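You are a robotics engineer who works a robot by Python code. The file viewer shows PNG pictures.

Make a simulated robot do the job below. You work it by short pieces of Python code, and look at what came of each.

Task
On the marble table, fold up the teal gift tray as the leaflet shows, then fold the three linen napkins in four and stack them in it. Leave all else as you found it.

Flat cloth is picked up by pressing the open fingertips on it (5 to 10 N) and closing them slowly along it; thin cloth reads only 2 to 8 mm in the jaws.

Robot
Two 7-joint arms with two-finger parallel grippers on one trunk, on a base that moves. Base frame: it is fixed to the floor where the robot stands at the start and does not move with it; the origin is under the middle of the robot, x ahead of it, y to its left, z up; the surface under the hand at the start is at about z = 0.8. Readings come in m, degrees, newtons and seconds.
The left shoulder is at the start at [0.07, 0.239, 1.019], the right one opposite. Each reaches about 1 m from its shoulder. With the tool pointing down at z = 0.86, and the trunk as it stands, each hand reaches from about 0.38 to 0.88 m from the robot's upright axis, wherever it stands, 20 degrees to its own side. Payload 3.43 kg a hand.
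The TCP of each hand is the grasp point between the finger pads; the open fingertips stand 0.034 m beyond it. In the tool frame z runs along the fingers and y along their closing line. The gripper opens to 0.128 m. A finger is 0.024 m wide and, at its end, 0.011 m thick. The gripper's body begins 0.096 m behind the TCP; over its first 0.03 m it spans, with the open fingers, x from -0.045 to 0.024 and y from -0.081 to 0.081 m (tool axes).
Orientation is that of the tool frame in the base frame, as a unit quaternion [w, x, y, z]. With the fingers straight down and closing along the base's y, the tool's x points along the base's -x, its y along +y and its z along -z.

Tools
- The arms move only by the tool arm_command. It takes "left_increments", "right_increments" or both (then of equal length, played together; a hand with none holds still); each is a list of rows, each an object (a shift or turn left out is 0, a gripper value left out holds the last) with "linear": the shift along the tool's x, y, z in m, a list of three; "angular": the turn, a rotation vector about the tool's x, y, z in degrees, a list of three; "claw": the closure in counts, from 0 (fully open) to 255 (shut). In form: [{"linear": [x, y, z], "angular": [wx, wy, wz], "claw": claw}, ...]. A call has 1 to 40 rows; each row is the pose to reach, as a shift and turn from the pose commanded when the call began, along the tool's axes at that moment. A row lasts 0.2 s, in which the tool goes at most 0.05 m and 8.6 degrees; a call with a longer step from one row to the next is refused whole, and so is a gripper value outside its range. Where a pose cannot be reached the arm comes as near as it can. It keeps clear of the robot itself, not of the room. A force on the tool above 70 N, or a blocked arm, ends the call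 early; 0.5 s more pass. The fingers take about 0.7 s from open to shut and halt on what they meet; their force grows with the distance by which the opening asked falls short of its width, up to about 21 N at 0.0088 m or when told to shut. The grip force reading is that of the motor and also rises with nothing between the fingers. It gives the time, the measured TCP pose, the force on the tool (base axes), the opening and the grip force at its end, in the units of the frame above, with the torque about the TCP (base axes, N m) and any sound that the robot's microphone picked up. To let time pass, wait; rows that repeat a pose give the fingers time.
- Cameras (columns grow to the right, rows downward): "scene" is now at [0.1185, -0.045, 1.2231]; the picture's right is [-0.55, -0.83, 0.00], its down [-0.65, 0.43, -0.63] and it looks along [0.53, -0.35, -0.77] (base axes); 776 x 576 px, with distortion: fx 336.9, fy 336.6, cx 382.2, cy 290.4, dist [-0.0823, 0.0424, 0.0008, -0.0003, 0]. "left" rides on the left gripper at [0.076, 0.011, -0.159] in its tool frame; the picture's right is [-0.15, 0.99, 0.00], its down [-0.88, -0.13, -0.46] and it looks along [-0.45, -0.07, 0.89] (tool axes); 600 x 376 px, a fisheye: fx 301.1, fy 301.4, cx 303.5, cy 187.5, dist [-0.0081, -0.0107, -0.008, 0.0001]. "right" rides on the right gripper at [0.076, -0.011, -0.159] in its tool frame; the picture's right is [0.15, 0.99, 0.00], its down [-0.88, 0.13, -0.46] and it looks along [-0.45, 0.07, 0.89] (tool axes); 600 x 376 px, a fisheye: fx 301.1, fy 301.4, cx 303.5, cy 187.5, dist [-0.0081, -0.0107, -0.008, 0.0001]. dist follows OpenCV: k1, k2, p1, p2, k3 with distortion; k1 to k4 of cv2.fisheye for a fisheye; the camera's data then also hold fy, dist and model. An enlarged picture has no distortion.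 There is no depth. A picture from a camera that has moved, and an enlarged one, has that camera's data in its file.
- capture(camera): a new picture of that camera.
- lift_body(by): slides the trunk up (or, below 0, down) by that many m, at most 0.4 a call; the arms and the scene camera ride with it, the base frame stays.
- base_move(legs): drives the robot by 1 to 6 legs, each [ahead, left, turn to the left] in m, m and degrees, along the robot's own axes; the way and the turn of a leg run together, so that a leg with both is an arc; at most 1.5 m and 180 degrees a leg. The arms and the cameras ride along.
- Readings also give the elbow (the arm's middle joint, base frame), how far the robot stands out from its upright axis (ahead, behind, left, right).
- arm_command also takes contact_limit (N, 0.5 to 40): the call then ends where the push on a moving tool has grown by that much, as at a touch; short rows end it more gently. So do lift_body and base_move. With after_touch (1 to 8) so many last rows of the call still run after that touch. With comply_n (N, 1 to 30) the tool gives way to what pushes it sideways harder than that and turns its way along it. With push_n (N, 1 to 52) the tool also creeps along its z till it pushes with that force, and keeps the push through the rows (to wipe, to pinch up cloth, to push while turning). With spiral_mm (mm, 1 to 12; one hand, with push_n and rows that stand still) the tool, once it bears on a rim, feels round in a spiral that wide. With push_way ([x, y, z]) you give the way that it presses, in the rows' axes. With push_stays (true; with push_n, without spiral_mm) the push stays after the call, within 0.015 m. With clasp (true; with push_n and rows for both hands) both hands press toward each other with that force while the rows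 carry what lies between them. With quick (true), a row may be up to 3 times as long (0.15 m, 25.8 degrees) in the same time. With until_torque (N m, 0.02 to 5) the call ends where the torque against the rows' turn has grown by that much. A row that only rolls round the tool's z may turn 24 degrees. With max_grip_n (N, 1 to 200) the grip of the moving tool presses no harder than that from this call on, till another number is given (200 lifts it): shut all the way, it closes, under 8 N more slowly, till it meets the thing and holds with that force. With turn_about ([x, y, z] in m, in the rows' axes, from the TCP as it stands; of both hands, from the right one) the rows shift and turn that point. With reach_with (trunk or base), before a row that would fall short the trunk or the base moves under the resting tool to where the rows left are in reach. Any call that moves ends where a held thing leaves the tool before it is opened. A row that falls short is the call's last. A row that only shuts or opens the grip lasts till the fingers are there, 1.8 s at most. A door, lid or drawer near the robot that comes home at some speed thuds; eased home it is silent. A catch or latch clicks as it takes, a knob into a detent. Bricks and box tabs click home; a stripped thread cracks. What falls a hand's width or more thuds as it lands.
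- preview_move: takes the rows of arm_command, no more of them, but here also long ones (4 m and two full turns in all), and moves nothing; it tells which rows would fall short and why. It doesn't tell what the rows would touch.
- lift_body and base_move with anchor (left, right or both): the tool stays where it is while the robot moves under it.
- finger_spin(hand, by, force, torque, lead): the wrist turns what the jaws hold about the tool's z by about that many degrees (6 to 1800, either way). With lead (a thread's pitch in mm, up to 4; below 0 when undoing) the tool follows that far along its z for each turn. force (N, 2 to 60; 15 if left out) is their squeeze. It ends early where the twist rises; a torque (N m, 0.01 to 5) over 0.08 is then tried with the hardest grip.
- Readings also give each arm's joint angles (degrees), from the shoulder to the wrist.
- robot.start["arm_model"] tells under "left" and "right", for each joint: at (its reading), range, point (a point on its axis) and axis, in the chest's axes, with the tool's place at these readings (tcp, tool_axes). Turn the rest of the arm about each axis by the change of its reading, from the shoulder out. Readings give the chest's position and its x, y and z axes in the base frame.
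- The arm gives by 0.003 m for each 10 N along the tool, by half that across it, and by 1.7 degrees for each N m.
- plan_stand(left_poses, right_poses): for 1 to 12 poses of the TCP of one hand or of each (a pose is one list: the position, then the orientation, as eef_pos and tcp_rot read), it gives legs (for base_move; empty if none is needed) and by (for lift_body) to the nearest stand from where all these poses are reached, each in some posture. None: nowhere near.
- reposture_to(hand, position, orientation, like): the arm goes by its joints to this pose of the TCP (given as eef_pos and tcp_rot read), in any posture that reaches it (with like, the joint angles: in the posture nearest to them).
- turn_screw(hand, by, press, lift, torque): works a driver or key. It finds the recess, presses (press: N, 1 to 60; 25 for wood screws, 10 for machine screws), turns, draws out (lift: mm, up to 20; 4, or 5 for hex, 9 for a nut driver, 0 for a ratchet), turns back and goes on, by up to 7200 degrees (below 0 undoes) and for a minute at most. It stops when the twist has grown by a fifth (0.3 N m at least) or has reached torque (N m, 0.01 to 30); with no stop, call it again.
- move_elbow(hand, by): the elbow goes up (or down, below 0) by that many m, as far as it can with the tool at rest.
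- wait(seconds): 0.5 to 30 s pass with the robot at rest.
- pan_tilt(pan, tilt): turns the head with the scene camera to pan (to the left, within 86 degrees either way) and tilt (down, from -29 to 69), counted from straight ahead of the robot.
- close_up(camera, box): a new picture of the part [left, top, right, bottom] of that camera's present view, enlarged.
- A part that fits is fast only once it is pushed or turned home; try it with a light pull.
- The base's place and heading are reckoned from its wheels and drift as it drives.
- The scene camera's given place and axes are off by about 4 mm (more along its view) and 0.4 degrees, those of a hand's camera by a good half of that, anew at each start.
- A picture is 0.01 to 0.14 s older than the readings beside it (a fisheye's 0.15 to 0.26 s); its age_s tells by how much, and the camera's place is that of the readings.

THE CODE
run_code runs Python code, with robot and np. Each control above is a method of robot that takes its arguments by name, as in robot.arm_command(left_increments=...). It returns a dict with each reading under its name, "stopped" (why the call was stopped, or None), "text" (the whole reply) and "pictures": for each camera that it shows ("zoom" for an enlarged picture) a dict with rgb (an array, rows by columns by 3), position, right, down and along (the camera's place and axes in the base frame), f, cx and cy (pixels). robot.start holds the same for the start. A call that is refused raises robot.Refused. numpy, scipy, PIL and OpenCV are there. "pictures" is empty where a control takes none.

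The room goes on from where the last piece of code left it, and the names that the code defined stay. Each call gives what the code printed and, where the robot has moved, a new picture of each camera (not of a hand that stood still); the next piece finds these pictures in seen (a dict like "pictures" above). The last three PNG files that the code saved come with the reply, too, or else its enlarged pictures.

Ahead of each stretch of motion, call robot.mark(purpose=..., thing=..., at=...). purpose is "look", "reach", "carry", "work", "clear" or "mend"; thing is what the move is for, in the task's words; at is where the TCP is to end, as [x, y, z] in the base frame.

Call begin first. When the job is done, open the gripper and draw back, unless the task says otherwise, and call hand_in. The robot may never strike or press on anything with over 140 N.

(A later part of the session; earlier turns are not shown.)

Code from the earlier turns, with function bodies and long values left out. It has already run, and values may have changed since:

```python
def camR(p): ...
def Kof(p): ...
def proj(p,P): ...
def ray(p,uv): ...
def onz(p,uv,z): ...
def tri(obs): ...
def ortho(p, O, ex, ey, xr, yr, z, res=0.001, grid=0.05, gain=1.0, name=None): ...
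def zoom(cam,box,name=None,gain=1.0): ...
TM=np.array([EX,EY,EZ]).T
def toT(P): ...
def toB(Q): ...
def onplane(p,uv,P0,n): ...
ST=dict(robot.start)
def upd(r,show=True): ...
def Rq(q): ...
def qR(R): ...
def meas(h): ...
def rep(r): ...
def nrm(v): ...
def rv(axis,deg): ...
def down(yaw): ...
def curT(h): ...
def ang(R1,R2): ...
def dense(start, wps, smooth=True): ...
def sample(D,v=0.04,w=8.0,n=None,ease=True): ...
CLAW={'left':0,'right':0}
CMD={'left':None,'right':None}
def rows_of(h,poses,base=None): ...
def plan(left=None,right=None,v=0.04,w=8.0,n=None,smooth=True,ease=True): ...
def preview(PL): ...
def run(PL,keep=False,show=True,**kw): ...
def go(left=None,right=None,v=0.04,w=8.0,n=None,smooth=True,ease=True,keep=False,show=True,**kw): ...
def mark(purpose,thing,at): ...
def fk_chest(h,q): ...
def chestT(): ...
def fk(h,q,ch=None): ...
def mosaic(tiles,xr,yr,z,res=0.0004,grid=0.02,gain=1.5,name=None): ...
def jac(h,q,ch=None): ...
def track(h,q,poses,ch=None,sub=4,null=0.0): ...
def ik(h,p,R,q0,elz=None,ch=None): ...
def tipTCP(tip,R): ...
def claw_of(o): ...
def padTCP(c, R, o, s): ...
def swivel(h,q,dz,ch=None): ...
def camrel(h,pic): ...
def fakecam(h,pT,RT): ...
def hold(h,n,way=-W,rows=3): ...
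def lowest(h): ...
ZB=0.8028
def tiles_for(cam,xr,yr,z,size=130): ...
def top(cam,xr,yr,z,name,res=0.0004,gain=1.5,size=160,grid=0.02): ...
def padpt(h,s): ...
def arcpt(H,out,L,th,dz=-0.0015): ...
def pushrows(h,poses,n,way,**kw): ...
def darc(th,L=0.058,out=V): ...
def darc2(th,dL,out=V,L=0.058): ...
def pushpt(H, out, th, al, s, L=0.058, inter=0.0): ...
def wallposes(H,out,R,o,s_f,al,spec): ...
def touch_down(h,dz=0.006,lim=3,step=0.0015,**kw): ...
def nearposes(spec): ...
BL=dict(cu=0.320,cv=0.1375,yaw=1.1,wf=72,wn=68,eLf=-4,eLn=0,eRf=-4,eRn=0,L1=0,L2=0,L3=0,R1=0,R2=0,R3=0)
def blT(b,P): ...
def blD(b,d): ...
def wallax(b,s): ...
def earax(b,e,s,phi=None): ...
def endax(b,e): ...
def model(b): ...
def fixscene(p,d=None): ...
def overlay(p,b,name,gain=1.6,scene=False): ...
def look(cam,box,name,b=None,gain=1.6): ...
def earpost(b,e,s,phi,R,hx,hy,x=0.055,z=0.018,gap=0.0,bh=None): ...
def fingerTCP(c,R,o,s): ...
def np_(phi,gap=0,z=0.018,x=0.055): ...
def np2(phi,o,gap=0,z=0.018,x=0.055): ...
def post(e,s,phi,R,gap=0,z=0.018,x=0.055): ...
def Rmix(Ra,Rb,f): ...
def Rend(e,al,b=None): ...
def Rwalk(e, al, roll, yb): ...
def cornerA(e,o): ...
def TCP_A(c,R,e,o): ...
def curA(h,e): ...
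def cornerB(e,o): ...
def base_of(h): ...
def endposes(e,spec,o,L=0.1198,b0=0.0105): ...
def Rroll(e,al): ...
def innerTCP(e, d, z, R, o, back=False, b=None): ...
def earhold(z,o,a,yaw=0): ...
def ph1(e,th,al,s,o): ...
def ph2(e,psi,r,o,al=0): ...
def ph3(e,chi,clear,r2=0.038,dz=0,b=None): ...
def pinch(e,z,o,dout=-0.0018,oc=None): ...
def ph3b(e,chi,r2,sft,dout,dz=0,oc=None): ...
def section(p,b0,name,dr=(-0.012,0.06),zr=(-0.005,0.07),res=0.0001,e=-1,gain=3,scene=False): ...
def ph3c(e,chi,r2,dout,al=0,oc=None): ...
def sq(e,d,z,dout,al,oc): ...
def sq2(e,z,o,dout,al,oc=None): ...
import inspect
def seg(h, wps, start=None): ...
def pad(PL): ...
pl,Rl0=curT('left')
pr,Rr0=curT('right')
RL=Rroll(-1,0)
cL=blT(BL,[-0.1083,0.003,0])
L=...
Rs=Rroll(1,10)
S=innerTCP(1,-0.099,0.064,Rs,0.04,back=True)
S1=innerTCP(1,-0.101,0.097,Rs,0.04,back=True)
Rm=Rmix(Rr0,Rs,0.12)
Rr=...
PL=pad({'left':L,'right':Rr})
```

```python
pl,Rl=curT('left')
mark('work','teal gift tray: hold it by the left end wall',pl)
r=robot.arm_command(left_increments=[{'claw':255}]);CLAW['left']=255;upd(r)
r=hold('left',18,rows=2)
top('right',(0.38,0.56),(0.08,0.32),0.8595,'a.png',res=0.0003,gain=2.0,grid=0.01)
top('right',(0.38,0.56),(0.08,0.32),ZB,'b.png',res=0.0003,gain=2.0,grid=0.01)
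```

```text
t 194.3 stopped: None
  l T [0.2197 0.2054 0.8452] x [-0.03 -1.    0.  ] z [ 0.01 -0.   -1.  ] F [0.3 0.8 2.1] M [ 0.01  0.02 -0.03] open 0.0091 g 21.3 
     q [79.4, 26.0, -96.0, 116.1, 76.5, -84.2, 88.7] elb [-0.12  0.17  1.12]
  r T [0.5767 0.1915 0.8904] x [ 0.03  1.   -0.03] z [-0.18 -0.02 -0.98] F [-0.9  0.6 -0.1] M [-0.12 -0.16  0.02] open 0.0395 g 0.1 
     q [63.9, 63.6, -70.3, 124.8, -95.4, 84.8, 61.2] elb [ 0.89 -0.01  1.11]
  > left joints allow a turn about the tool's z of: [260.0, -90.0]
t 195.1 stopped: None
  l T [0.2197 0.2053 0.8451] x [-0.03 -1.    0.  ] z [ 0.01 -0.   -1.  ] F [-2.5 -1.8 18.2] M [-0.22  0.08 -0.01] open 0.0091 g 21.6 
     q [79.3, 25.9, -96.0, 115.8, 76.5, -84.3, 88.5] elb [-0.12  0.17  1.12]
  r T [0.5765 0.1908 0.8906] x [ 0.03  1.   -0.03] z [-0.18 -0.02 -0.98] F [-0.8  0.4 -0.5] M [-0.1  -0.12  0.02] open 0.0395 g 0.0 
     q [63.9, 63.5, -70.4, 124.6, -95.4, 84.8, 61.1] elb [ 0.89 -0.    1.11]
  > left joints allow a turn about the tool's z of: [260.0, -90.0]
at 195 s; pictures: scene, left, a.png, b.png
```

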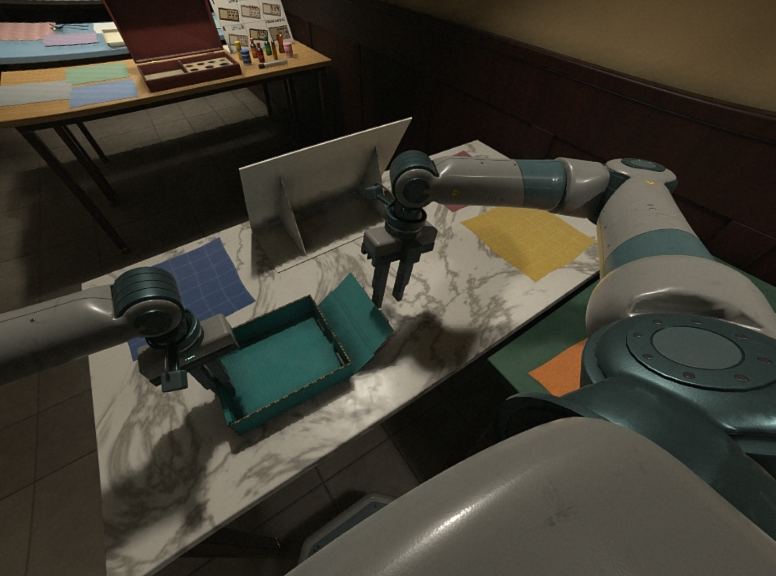

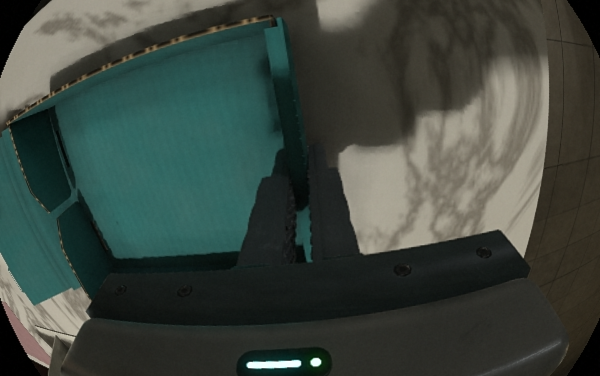

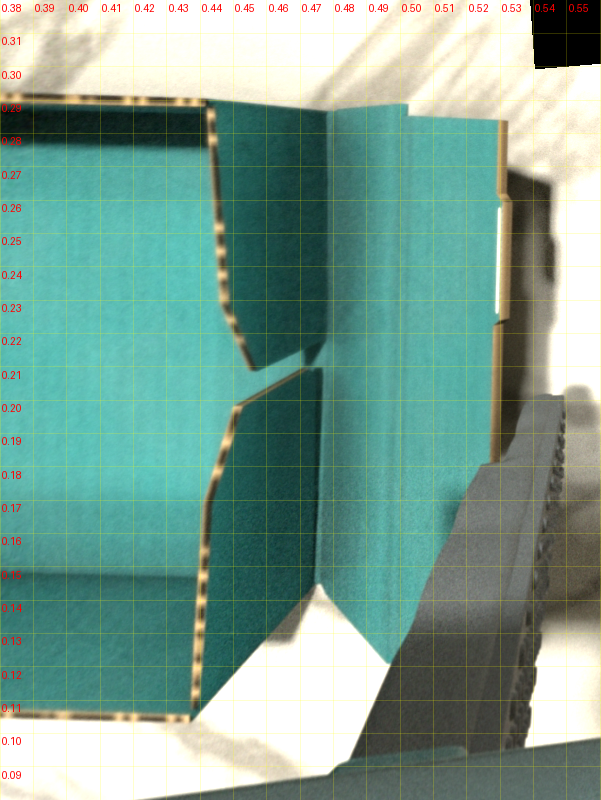

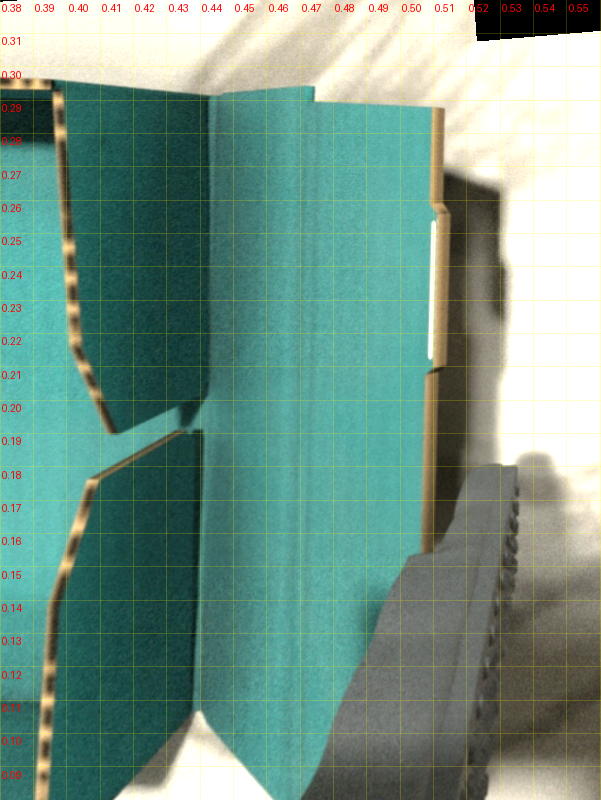

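```python
BL.update(cu=0.3285,cv=0.2008,yaw=-1.3,eRf=88,eRn=90)
CMD['right']=None
e=1
A=[ph1(e,44,9,.017,.04),ph1(e,55,7,.017,.04),ph1(e,66,4.5,.018,.04),ph1(e,76,2,.018,.04),ph1(e,86,0,.019,.04),
   ph2(e,8,.043,.04),ph2(e,20,.043,.044),ph2(e,33,.044,.048),ph2(e,46,.045,.052),ph2(e,57,.047,.054),ph2(e,69,.050,.054)]
for q in A: print(q[0].round(4),round(q[2]))
PL=plan(right=A,v=0.012,w=4)
preview(PL)
print([q[0].round(3) for q in PL['right']])
```

```text
[0.5628 0.1955 0.8964] 175
[0.5452 0.1959 0.913 ] 175
[0.5247 0.1963 0.9253] 175
[0.5044 0.1968 0.934 ] 175
[0.4832 0.1973 0.9378] 175
[0.468  0.1976 0.9359] 175
[0.4611 0.1978 0.9341] 167
[0.4537 0.198  0.931 ] 159
[0.447  0.1981 0.9257] 151
[0.4406 0.1983 0.9203] 147
[0.433  0.1984 0.9128] 147
15 rows: every row is in reach
[array([0.57 , 0.194, 0.893]), array([0.56 , 0.196, 0.898]), array([0.552, 0.196, 0.907]), array([0.543, 0.196, 0.915]), array([0.533, 0.196, 0.921]), array([0.523, 0.196, 0.926]), array([0.512, 0.197, 0.931]), array([0.501, 0.197, 0.935]), array([0.489, 0.197, 0.937]), array([0.477, 0.197, 0.937]), array([0.466, 0.198, 0.935]), array([0.454, 0.198, 0.931]), array([0.445, 0.198, 0.924]), array([0.436, 0.198, 0.916]), array([0.433, 0.198, 0.913])]
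at 195 s; pictures: scene
```

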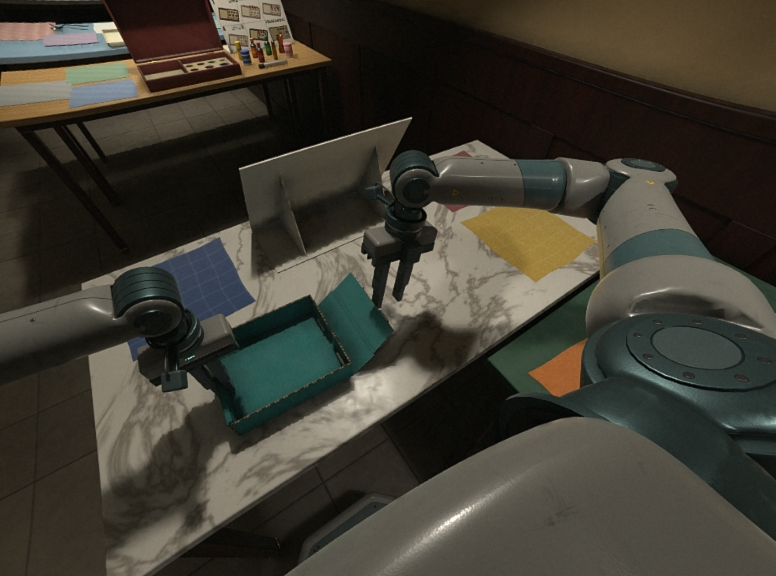

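```python
mark('work','teal gift tray: raise the right end wall and roll its inner wall over',A[-1][0])
r=run(PL,keep=True)
BL.update(R1=90,R2=69,R3=0)
look('scene',(280,265,390,385),'a.png',None,2.0)
look('right',(180,0,400,200),'b.png',BL,1.8)
```

```text
t 198.7 stopped: None
  l T [0.2197 0.2055 0.8451] x [-0.03 -1.   -0.  ] z [ 0.01  0.   -1.  ] F [-2.6 -2.1 18.4] M [0.09 0.03 0.06] open 0.0091 g 21.2 
     q [79.3, 25.9, -96.0, 115.9, 76.3, -84.3, 88.7] elb [-0.12  0.17  1.12]
  r T [0.4332 0.1987 0.9139] x [0.03 1.   0.  ] z [ 0.01  0.   -1.  ] F [3.4 0.4 1.8] M [-0.08 -0.05  0.  ] open 0.0539 g 0.0 
     q [71.4, 37.9, -75.0, 125.0, -100.5, 101.3, 86.6] elb [0.76 0.13 1.09]
  > right joints allow a turn about the tool's z of: [90.0, -260.0]
at 199 s; pictures: scene, right, a.png, b.png
```

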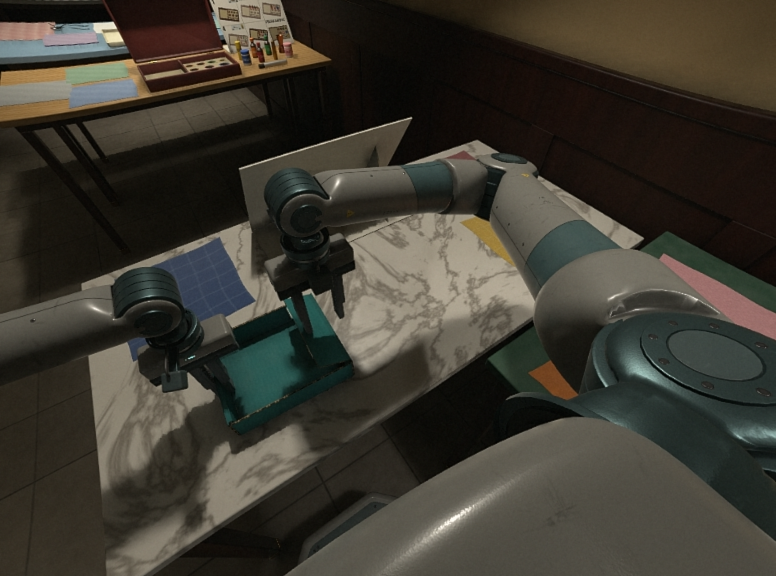

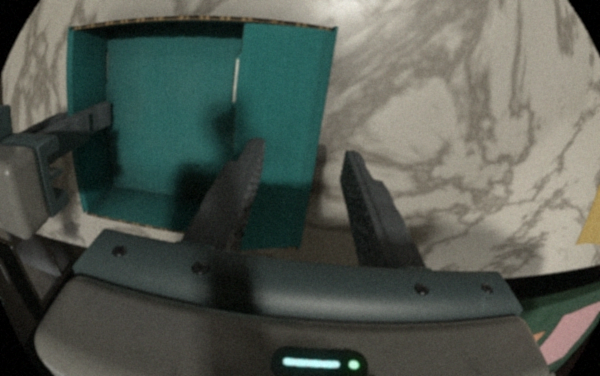

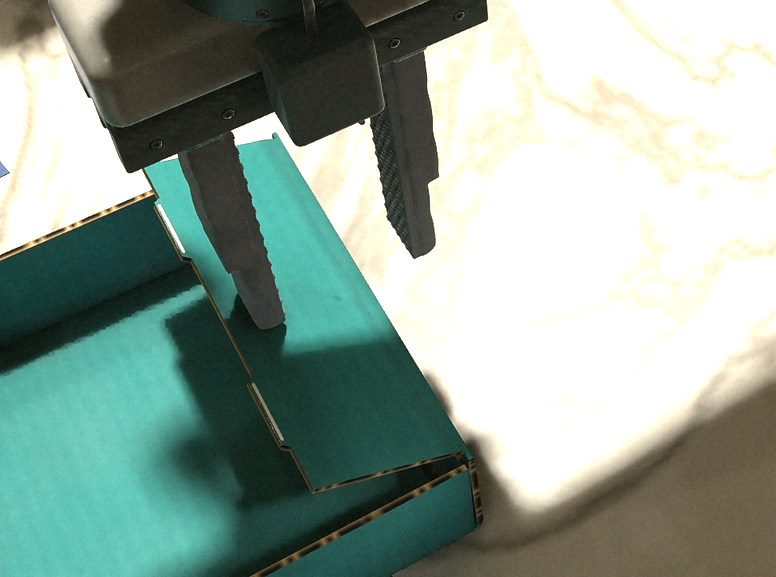

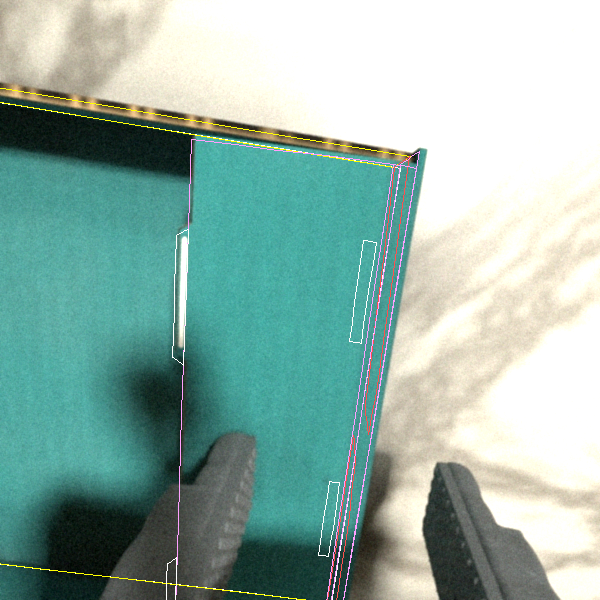

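```python
A=[ph2(e,80,.053,.054),ph3c(e,3,.0405,-.008),ph3c(e,15,.043,-.007),ph3c(e,28,.046,-.006),ph3c(e,40,.048,-.005),ph3c(e,53,.050,-.005)]
for q in A: print(q[0].round(4),round(q[2]),round(0.128*(1-q[2]/255),4))
PL=plan(right=A,v=0.008,w=4)
preview(PL)
mark('work','teal gift tray: roll the right inner wall down',A[-1][0])
r=run(PL,keep=True)
BL.update(R1=90,R2=90,R3=53)
look('scene',(280,275,370,385),'a.png',None,2.5)
look('right',(180,0,400,200),'b.png',BL,1.8)
```

```text
[0.4271 0.1986 0.9042] 147 0.054
[0.4217 0.1987 0.8923] 146 0.0545
[0.4205 0.1987 0.8832] 146 0.0549
[0.4203 0.1987 0.8726] 149 0.0533
[0.4216 0.1987 0.8632] 158 0.0487
[0.4249 0.1986 0.8539] 171 0.0422
9 rows: every row is in reach
t 201.1 stopped: None
  l T [0.2197 0.2055 0.8449] x [-0.03 -1.   -0.  ] z [ 0.01  0.   -1.  ] F [-0.6 -2.1 17.7] M [0.13 0.11 0.04] open 0.0091 g 21.1 
     q [79.3, 25.9, -96.0, 115.9, 76.3, -84.3, 88.7] elb [-0.12  0.17  1.12]
  r T [0.4235 0.1992 0.8556] x [0.03 1.   0.  ] z [ 0.01  0.   -1.  ] F [-0.4  0.2  4.6] M [-0.06  0.06 -0.01] open 0.0427 g 1.0 
     q [67.0, 36.9, -79.2, 122.5, -107.6, 97.2, 85.2] elb [0.75 0.13 1.06]
  > right joints allow a turn about the tool's z of: [90.0, -260.0]
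at 201 s; pictures: scene, right, a.png, b.png
```

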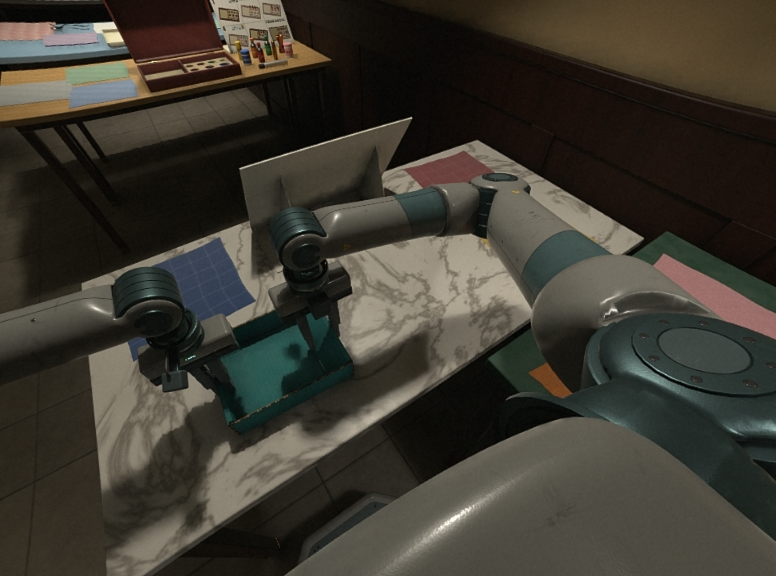

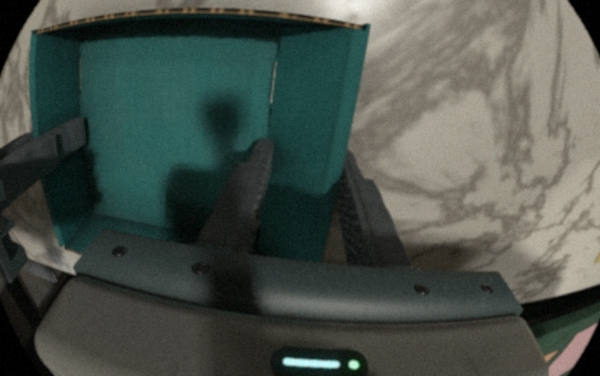

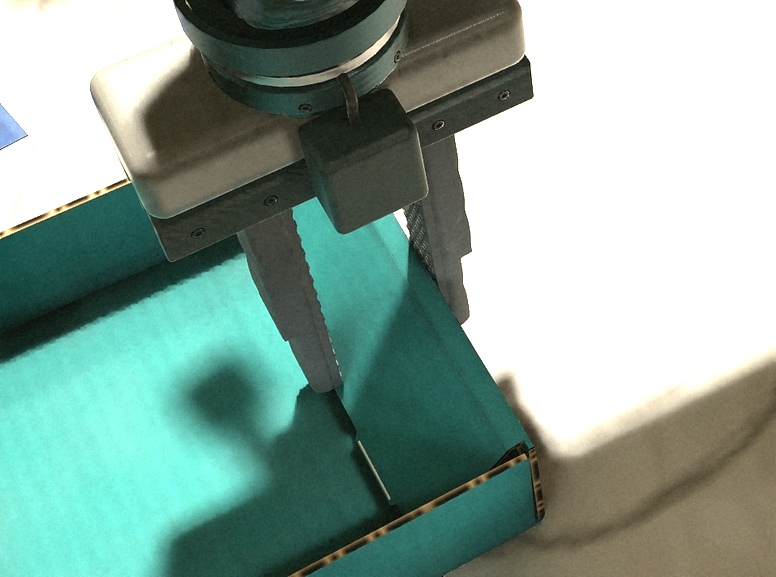

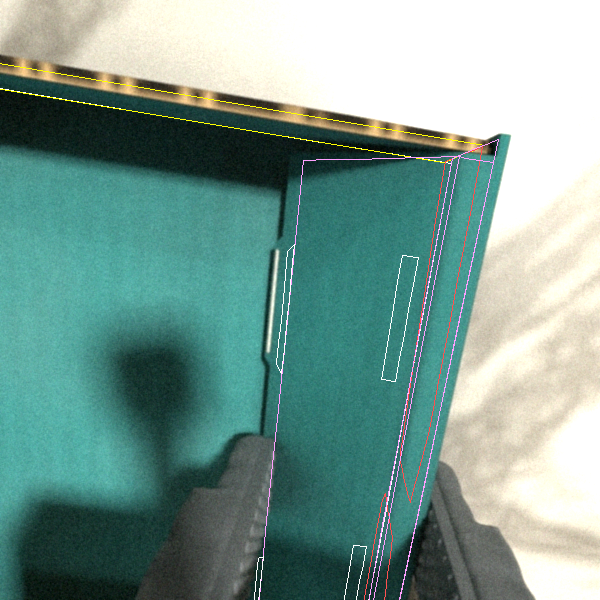

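```python
A=[sq2(e,.0125,.036,-.004,0),sq2(e,.006,.031,-.003,0),sq2(e,.0025,.028,-.002,0)]
for q in A: print(q[0].round(4),round(q[2]),round(0.128*(1-q[2]/255),4))
PL={'right':seg('right',[(*A[0],1),(*A[1],1),(*A[2],1)])}
mark('work','teal gift tray: roll the right inner wall down',A[-1][0])
r=run(PL,keep=True)
BL.update(R1=90,R2=90,R3=68)
look('scene',(290,310,370,385),'a.png',None,2.5)
look('right',(220,0,400,180),'b.png',BL,1.8)
```

```text
[0.427  0.1986 0.8493] 183 0.036
[0.4285 0.1985 0.8428] 193 0.031
[0.429  0.1985 0.8393] 199 0.028
t 202.2 stopped: None
  l T [0.2197 0.2055 0.8449] x [-0.03 -1.   -0.  ] z [ 0.01  0.   -1.  ] F [-2.  -1.7 17.6] M [0.27 0.1  0.1 ] open 0.0091 g 21.1 
     q [79.3, 25.9, -96.1, 115.9, 76.3, -84.3, 88.7] elb [-0.12  0.17  1.12]
  r T [0.4299 0.1989 0.8424] x [0.02 1.   0.01] z [ 0.01  0.01 -1.  ] F [5.3 0.4 9.4] M [-0.04  0.07 -0.08] open 0.0297 g 4.8 
     q [65.7, 37.6, -79.8, 122.2, -109.3, 96.3, 84.1] elb [0.76 0.12 1.06]
  > right joints allow a turn about the tool's z of: [90.0, -260.0]
at 202 s; pictures: scene, right, a.png, b.png
```

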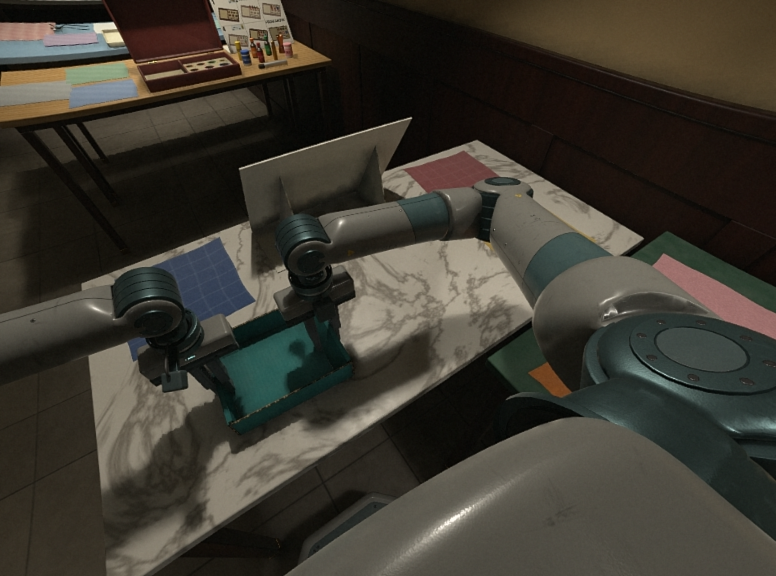

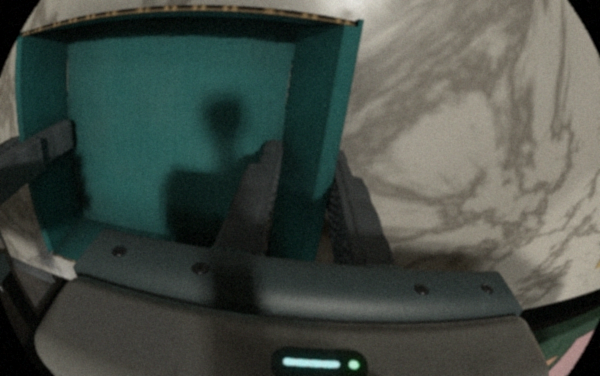

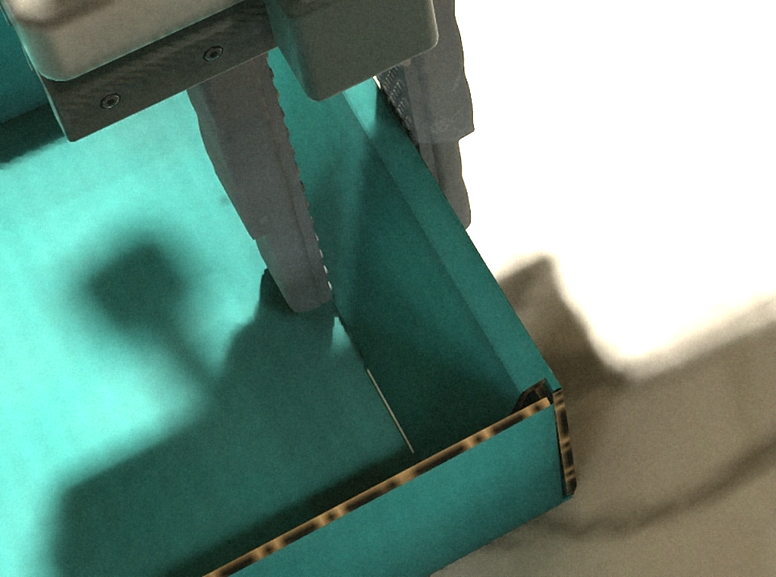

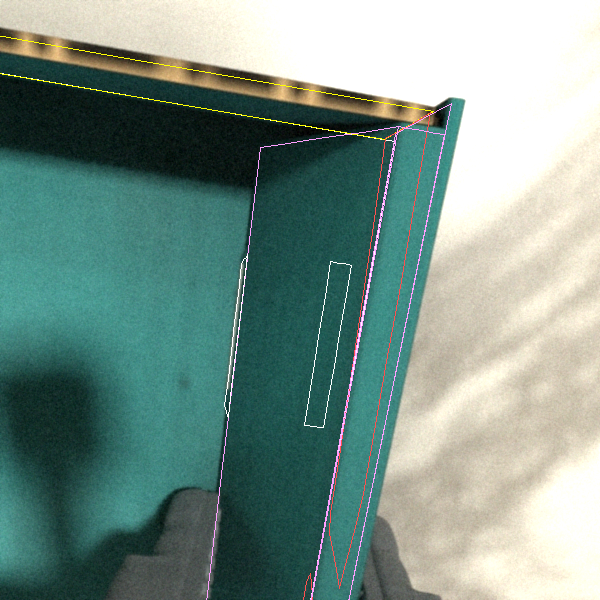

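```python
A=[sq2(e,.0035,.035,-.006,1.5),sq2(e,.002,.034,-.005,3.5)]
PL={'right':seg('right',[(*A[0],1),(*A[1],1),(*A[1],1)])}
mark('work','teal gift tray: press the right inner wall out against the ears',sq2(e,.003,.009,-.002,0)[0])
r=run(PL,keep=True)
if abs(ST['right_contact_force'][2])<5:
    B=[sq2(e,.003,.022,-.002,4.5,0),sq2(e,.003,.012,-.002,4.5,0),sq2(e,.003,.009,-.002,3,0),sq2(e,.003,.008,-.0015,0,0)]
    r=run({'right':B},keep=True)
look('scene',(300,310,370,385),'a.png',None,3)
```

```text
t 203.1 stopped: None
  l T [0.2197 0.2055 0.8449] x [-0.03 -1.   -0.  ] z [ 0.01  0.   -1.  ] F [-0.5 -1.9 17.7] M [0.08 0.08 0.06] open 0.0091 g 20.9 
     q [79.3, 25.9, -96.0, 115.9, 76.3, -84.3, 88.8] elb [-0.12  0.17  1.12]
  r T [0.4305 0.199  0.8385] x [ 0.02  1.   -0.  ] z [-0.06  0.   -1.  ] F [-2.9  0.8  1.1] M [-0.03 -0.07 -0.03] open 0.0343 g 1.0 
     q [64.3, 39.7, -78.5, 122.6, -109.2, 92.7, 82.1] elb [0.77 0.11 1.05]
  > right joints allow a turn about the tool's z of: [100.0, -260.0]
t 204.5 stopped: None
  l T [0.2197 0.2056 0.8448] x [-0.03 -1.   -0.  ] z [ 0.01  0.   -1.  ] F [-3.  -1.8 18.1] M [0.02 0.08 0.05] open 0.0091 g 21.2 
     q [79.3, 26.0, -96.1, 116.0, 76.3, -84.3, 88.7] elb [-0.12  0.17  1.12]
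  r T [0.44   0.1987 0.84  ] x [ 0.03  1.   -0.  ] z [ 0.01 -0.   -1.  ] F [5.9 0.1 0.3] M [-0.12 -0.14 -0.19] open 0.0088 g 21.3 
     q [65.3, 38.9, -79.6, 122.4, -109.2, 96.0, 83.2] elb [0.76 0.12 1.06]
  > right joints allow a turn about the tool's z of: [90.0, -260.0]
at 205 s; pictures: scene, right, a.png
```

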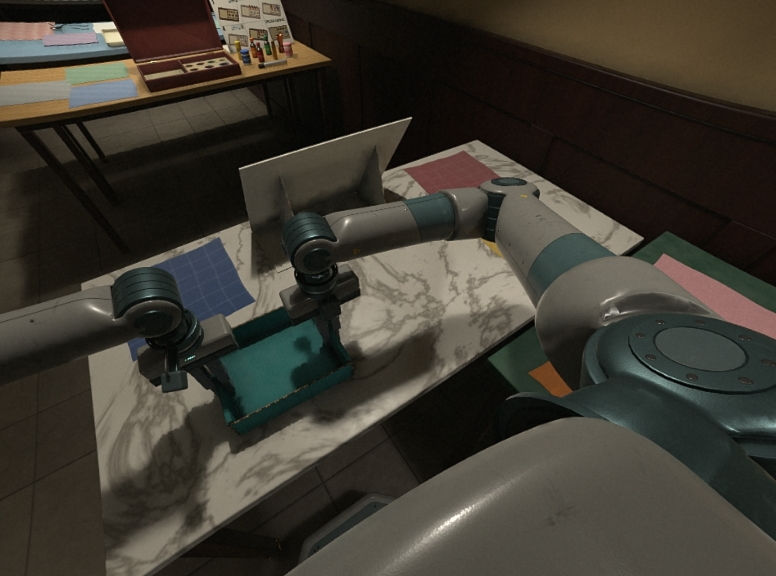

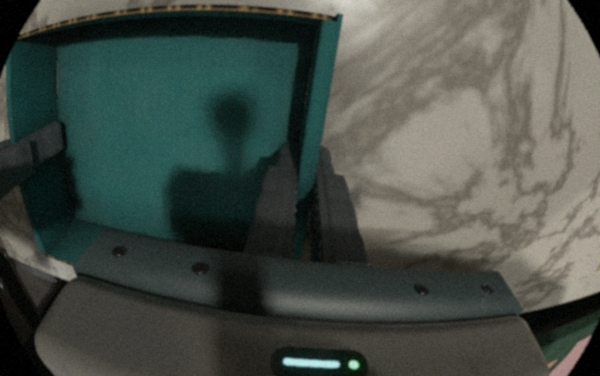

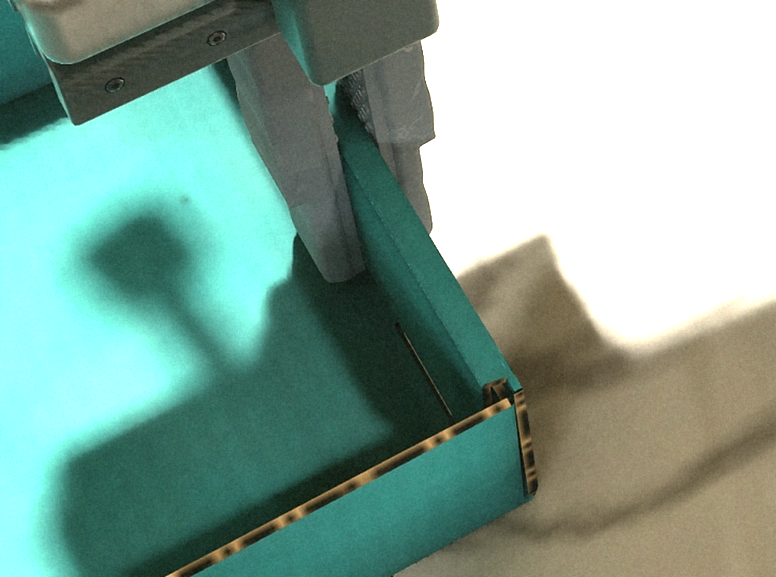

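```python
p,R0=curT('right');R=Rroll(1,0)
mark('work','teal gift tray: press the right inner wall down into its slots',p-[0,0,0.003])
r=robot.arm_command(right_increments=[{} for _ in range(3)],push_n=24);CMD['right']=None;upd(r)
p,R0=curT('right');F=np.array(ST['right_contact_force'])@TM
CMD['right']=(p+[-0.0002*F[0],0,-0.00042*F[2]],R0)
u0=p[0];vv=p[1]
mark('reach','teal gift tray: top of the right end wall',[u0-0.0168,vv,0.898])
r=run({'right':seg('right',[([u0,vv,p[2]+0.003],R,claw_of(0.022),2),([u0,vv,0.885],R,None,2),([u0,vv,0.907],R,None,1),([u0-0.002,vv,0.910],R,None,1)])})
look('scene',(300,310,370,385),'a.png',None,3)
top('right',(0.40,0.48),(0.18,0.31),0.8608,'b.png',res=0.0002,gain=2.0,grid=0.01)
```

```text
t 205.5 stopped: None
  l T [0.2197 0.2056 0.8448] x [-0.03 -1.   -0.  ] z [ 0.01  0.   -1.  ] F [-2.2  0.5 17.3] M [0.08 0.11 0.02] open 0.0091 g 21.0 
     q [79.2, 25.9, -96.1, 115.6, 76.3, -84.2, 88.4] elb [-0.12  0.17  1.12]
  r T [0.4401 0.1988 0.8382] x [0.03 1.   0.  ] z [ 0.01  0.   -1.  ] F [ 7.7 -2.7 22. ] M [-0.28 -0.1  -0.09] open 0.0091 g 21.0 
     q [65.0, 38.8, -79.6, 122.0, -109.6, 95.9, 82.7] elb [0.76 0.12 1.06]
  > right joints allow a turn about the tool's z of: [100.0, -260.0]
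t 207.6 stopped: None
  l T [0.2196 0.2056 0.8448] x [-0.03 -1.   -0.  ] z [ 0.01  0.   -1.  ] F [-0.9 -0.3 18.1] M [0.15 0.09 0.1 ] open 0.0091 g 21.1 
     q [79.3, 26.0, -96.0, 116.0, 76.3, -84.2, 88.7] elb [-0.12  0.17  1.12]
  r T [0.4379 0.1991 0.9097] x [ 0.02  1.   -0.  ] z [-0. -0. -1.] F [-0.   0.1  0.1] M [-0.03 -0.   -0.02] open 0.022 g 0.0 
     q [70.8, 38.8, -74.8, 125.0, -100.7, 100.6, 85.4] elb [0.76 0.13 1.09]
  > right joints allow a turn about the tool's z of: [90.0, -260.0]
  > heard: click, click
at 208 s; pictures: scene, right, a.png, b.png
```

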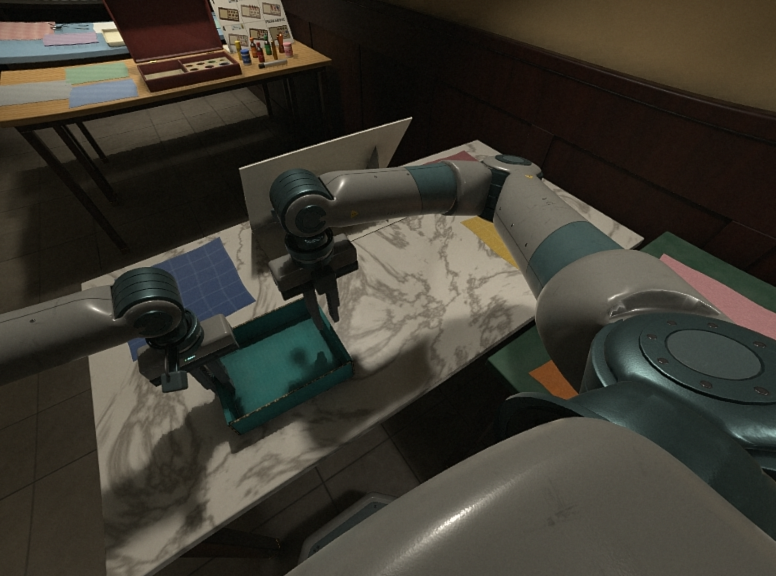

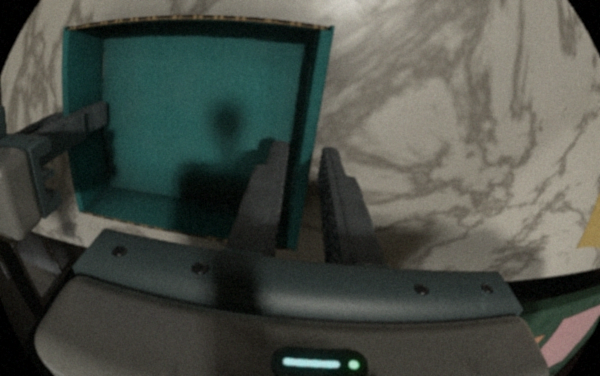

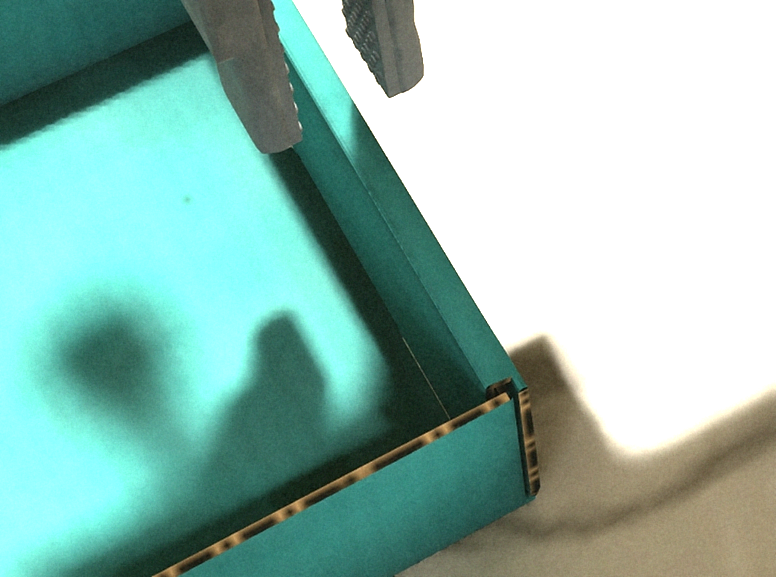

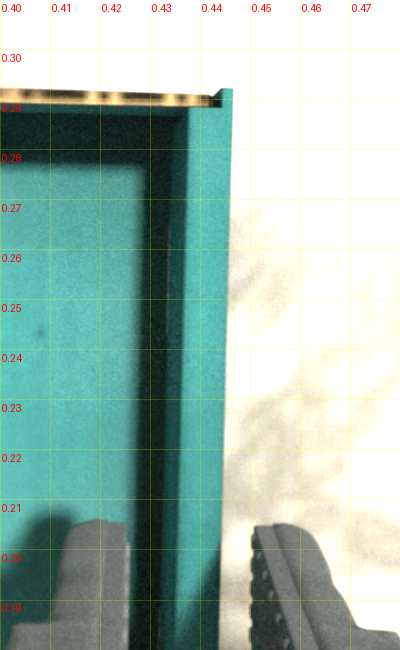

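```python
CMD['right']=None;R=Rroll(1,0)
tgt=np.array([0.4548,0.199,0.8608+0.034+0.003])
mark('work','teal gift tray: press the top of the right end wall down',tgt-[0,0,0.003])
r=run({'right':seg('right',[([0.4535,0.199,0.908],R,None,1),(tgt,R,None,2)])},keep=True)
r=robot.arm_command(right_increments=[{} for _ in range(4)],push_n=28);CMD['right']=None;upd(r)
look('scene',(300,310,370,385),'a.png',None,3)
```

```text
t 208.7 stopped: None
  l T [0.2196 0.2056 0.8448] x [-0.03 -1.   -0.  ] z [ 0.01  0.   -1.  ] F [-1.  -0.9 17.9] M [0.33 0.08 0.1 ] open 0.0091 g 21.2 
     q [79.3, 26.0, -96.0, 116.0, 76.3, -84.2, 88.7] elb [-0.12  0.17  1.12]
  r T [0.4558 0.1994 0.8975] x [ 0.02  1.   -0.  ] z [-0. -0. -1.] F [-0.6  0.7  0.2] M [-0.14 -0.1   0.  ] open 0.022 g 0.0 
     q [69.4, 41.4, -75.1, 125.2, -102.1, 99.4, 82.4] elb [0.78 0.12 1.09]
  > right joints allow a turn about the tool's z of: [90.0, -250.0]
t 209.7 stopped: None
  l T [0.2197 0.2056 0.8447] x [-0.03 -1.   -0.  ] z [ 0.01  0.   -1.  ] F [ 0.1  2.7 16.6] M [-0.1   0.12  0.02] open 0.0091 g 20.8 
     q [79.2, 25.8, -96.1, 115.6, 76.3, -84.2, 88.4] elb [-0.12  0.17  1.12]
  r T [0.4551 0.1992 0.8946] x [0.02 1.   0.  ] z [-0.01  0.   -1.  ] F [ 1.8 -3.5 26.9] M [-0.05  0.45  0.03] open 0.0217 g 0.1 
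     q [68.8, 41.7, -75.0, 125.0, -102.7, 98.5, 81.8] elb [0.78 0.11 1.08]
  > right joints allow a turn about the tool's z of: [90.0, -250.0]
at 210 s; pictures: scene, right, a.png
```

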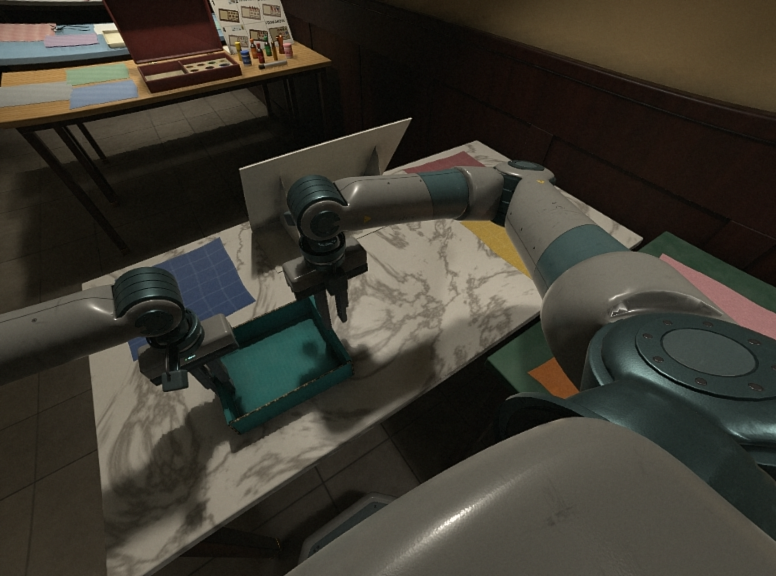

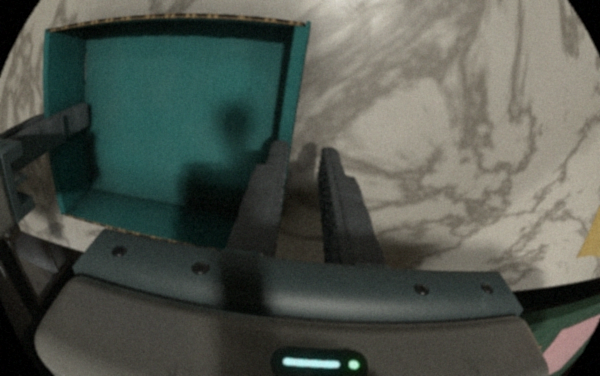

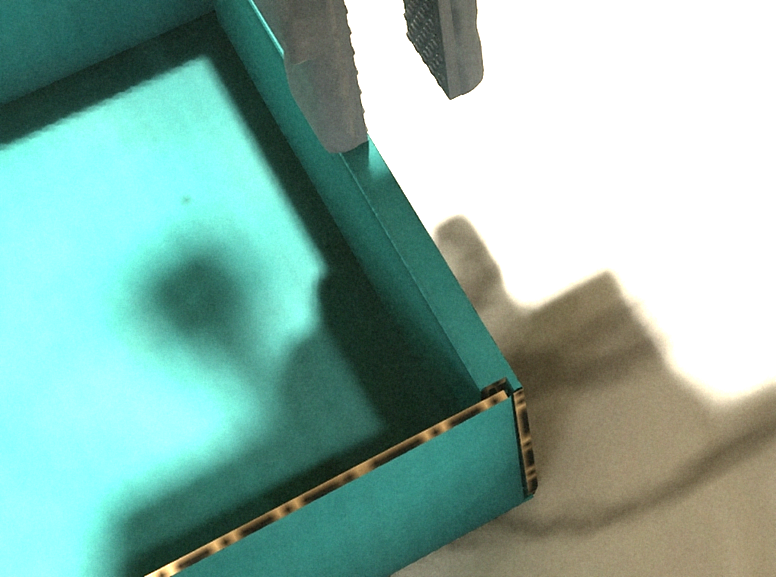

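```python
top('scene',(0.0,0.42),(0.32,0.70),0.795,'a.png',res=0.0005,gain=2.0,grid=0.05)
look('scene',(170,230,260,320),'b.png',None,2.5)
look('scene',(400,130,650,300),'c.png',None,1.8)
p=robot.capture(camera='scene')['pictures']['scene'];print(toT(p['position']))
```

```text
[ 0.3278 -0.1676  1.4034]
at 210 s; pictures: a.png, b.png, c.png
```

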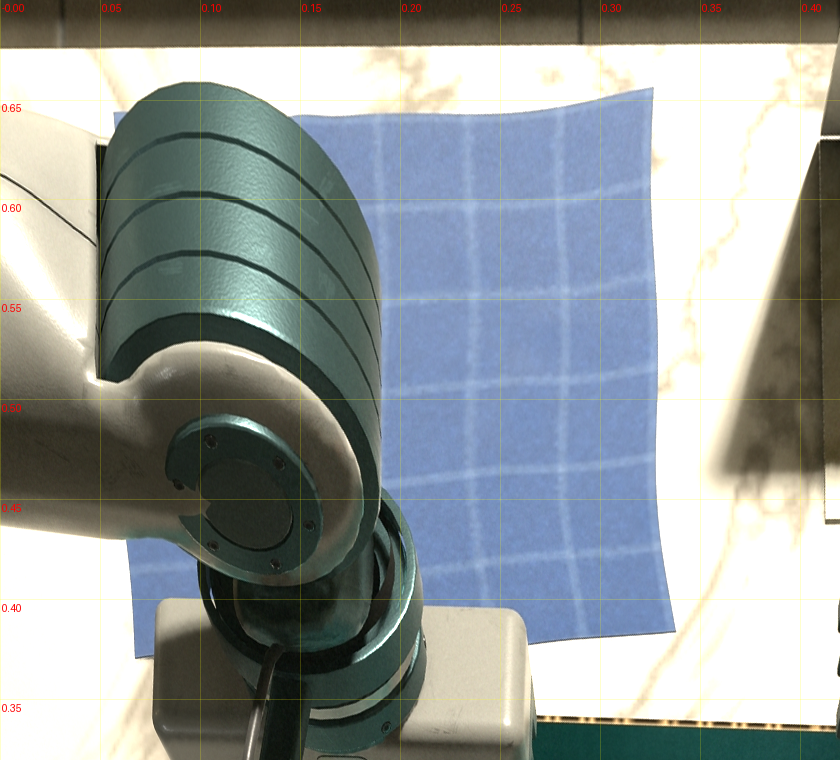

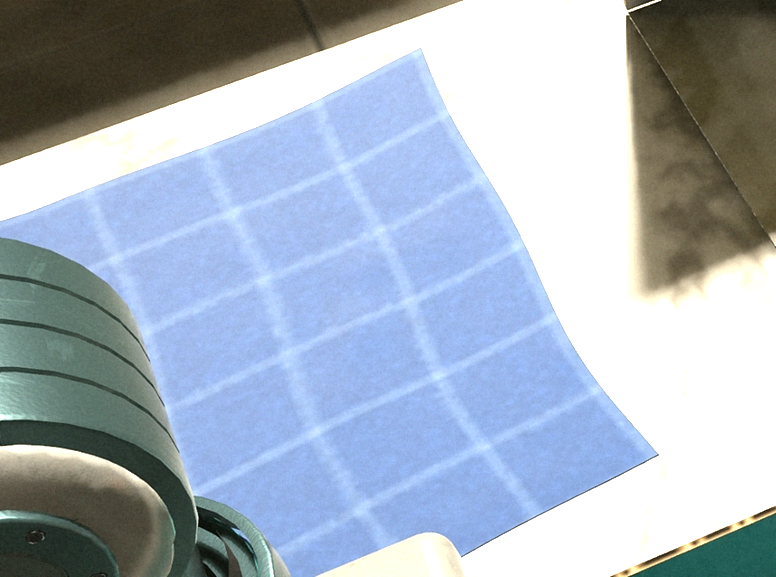

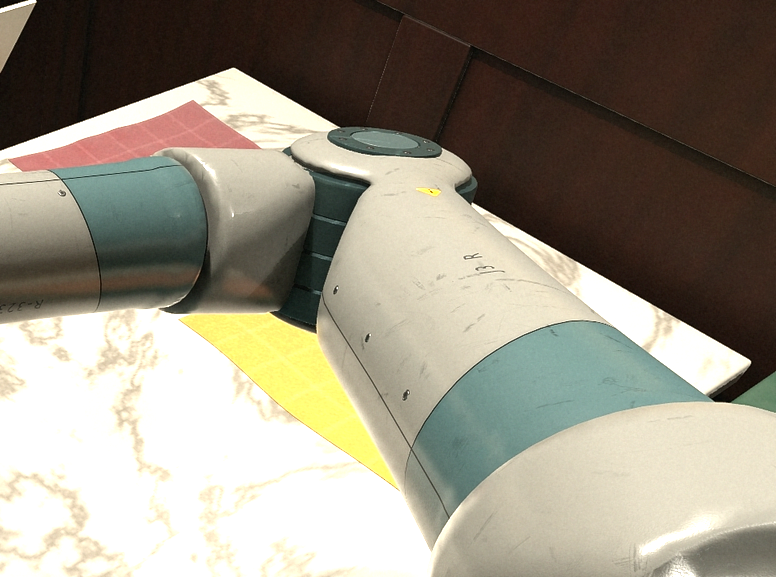

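```python
pL=look('left',(0,0,400,290),'a.png',None,3.0)
pS=look('scene',(150,400,450,576),'b.png',None,4.0)
pS2=look('scene',(440,220,740,450),'c.png',None,3.0)
print(robot.start['stands out'], [k for k in robot.start.keys()])
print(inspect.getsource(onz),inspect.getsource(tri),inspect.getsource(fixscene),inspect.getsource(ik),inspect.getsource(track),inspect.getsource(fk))
```

```text
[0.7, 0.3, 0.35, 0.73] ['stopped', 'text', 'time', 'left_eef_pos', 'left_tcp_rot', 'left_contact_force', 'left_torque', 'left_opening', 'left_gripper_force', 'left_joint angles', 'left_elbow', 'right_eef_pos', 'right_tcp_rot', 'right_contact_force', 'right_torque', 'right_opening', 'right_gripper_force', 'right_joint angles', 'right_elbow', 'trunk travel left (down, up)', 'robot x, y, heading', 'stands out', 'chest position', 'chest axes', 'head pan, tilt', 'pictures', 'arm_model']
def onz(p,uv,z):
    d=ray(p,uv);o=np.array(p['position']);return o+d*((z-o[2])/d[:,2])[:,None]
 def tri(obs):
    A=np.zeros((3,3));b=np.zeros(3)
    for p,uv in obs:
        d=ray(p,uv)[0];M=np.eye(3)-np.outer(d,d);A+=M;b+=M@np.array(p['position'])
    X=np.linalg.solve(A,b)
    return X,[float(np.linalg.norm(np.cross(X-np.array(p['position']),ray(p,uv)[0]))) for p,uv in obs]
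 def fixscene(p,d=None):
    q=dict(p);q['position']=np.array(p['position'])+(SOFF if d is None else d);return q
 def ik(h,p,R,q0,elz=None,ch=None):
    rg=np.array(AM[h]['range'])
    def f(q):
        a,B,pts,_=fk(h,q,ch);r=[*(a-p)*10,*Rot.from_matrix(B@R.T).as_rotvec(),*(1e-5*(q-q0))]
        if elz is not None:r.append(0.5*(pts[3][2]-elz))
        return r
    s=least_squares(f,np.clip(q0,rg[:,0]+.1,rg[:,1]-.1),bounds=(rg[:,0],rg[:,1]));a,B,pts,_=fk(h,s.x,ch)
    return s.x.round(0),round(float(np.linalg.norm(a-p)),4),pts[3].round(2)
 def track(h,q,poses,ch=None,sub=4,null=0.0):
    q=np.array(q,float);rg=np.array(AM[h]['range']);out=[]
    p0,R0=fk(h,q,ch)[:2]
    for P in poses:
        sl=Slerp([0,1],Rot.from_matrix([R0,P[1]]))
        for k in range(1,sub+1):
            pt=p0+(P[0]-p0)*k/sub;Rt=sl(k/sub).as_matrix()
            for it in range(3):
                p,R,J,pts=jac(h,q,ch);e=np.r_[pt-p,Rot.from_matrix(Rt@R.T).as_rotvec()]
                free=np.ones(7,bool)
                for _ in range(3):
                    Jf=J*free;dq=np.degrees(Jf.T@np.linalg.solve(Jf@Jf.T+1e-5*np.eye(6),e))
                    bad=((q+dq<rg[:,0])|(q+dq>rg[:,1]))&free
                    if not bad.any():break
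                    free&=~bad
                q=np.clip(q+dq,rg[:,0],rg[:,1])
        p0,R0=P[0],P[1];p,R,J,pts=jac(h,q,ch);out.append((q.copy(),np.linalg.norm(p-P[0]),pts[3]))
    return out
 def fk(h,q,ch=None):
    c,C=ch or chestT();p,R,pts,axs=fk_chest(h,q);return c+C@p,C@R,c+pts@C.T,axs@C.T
at 210 s; pictures: a.png, b.png, c.png
```

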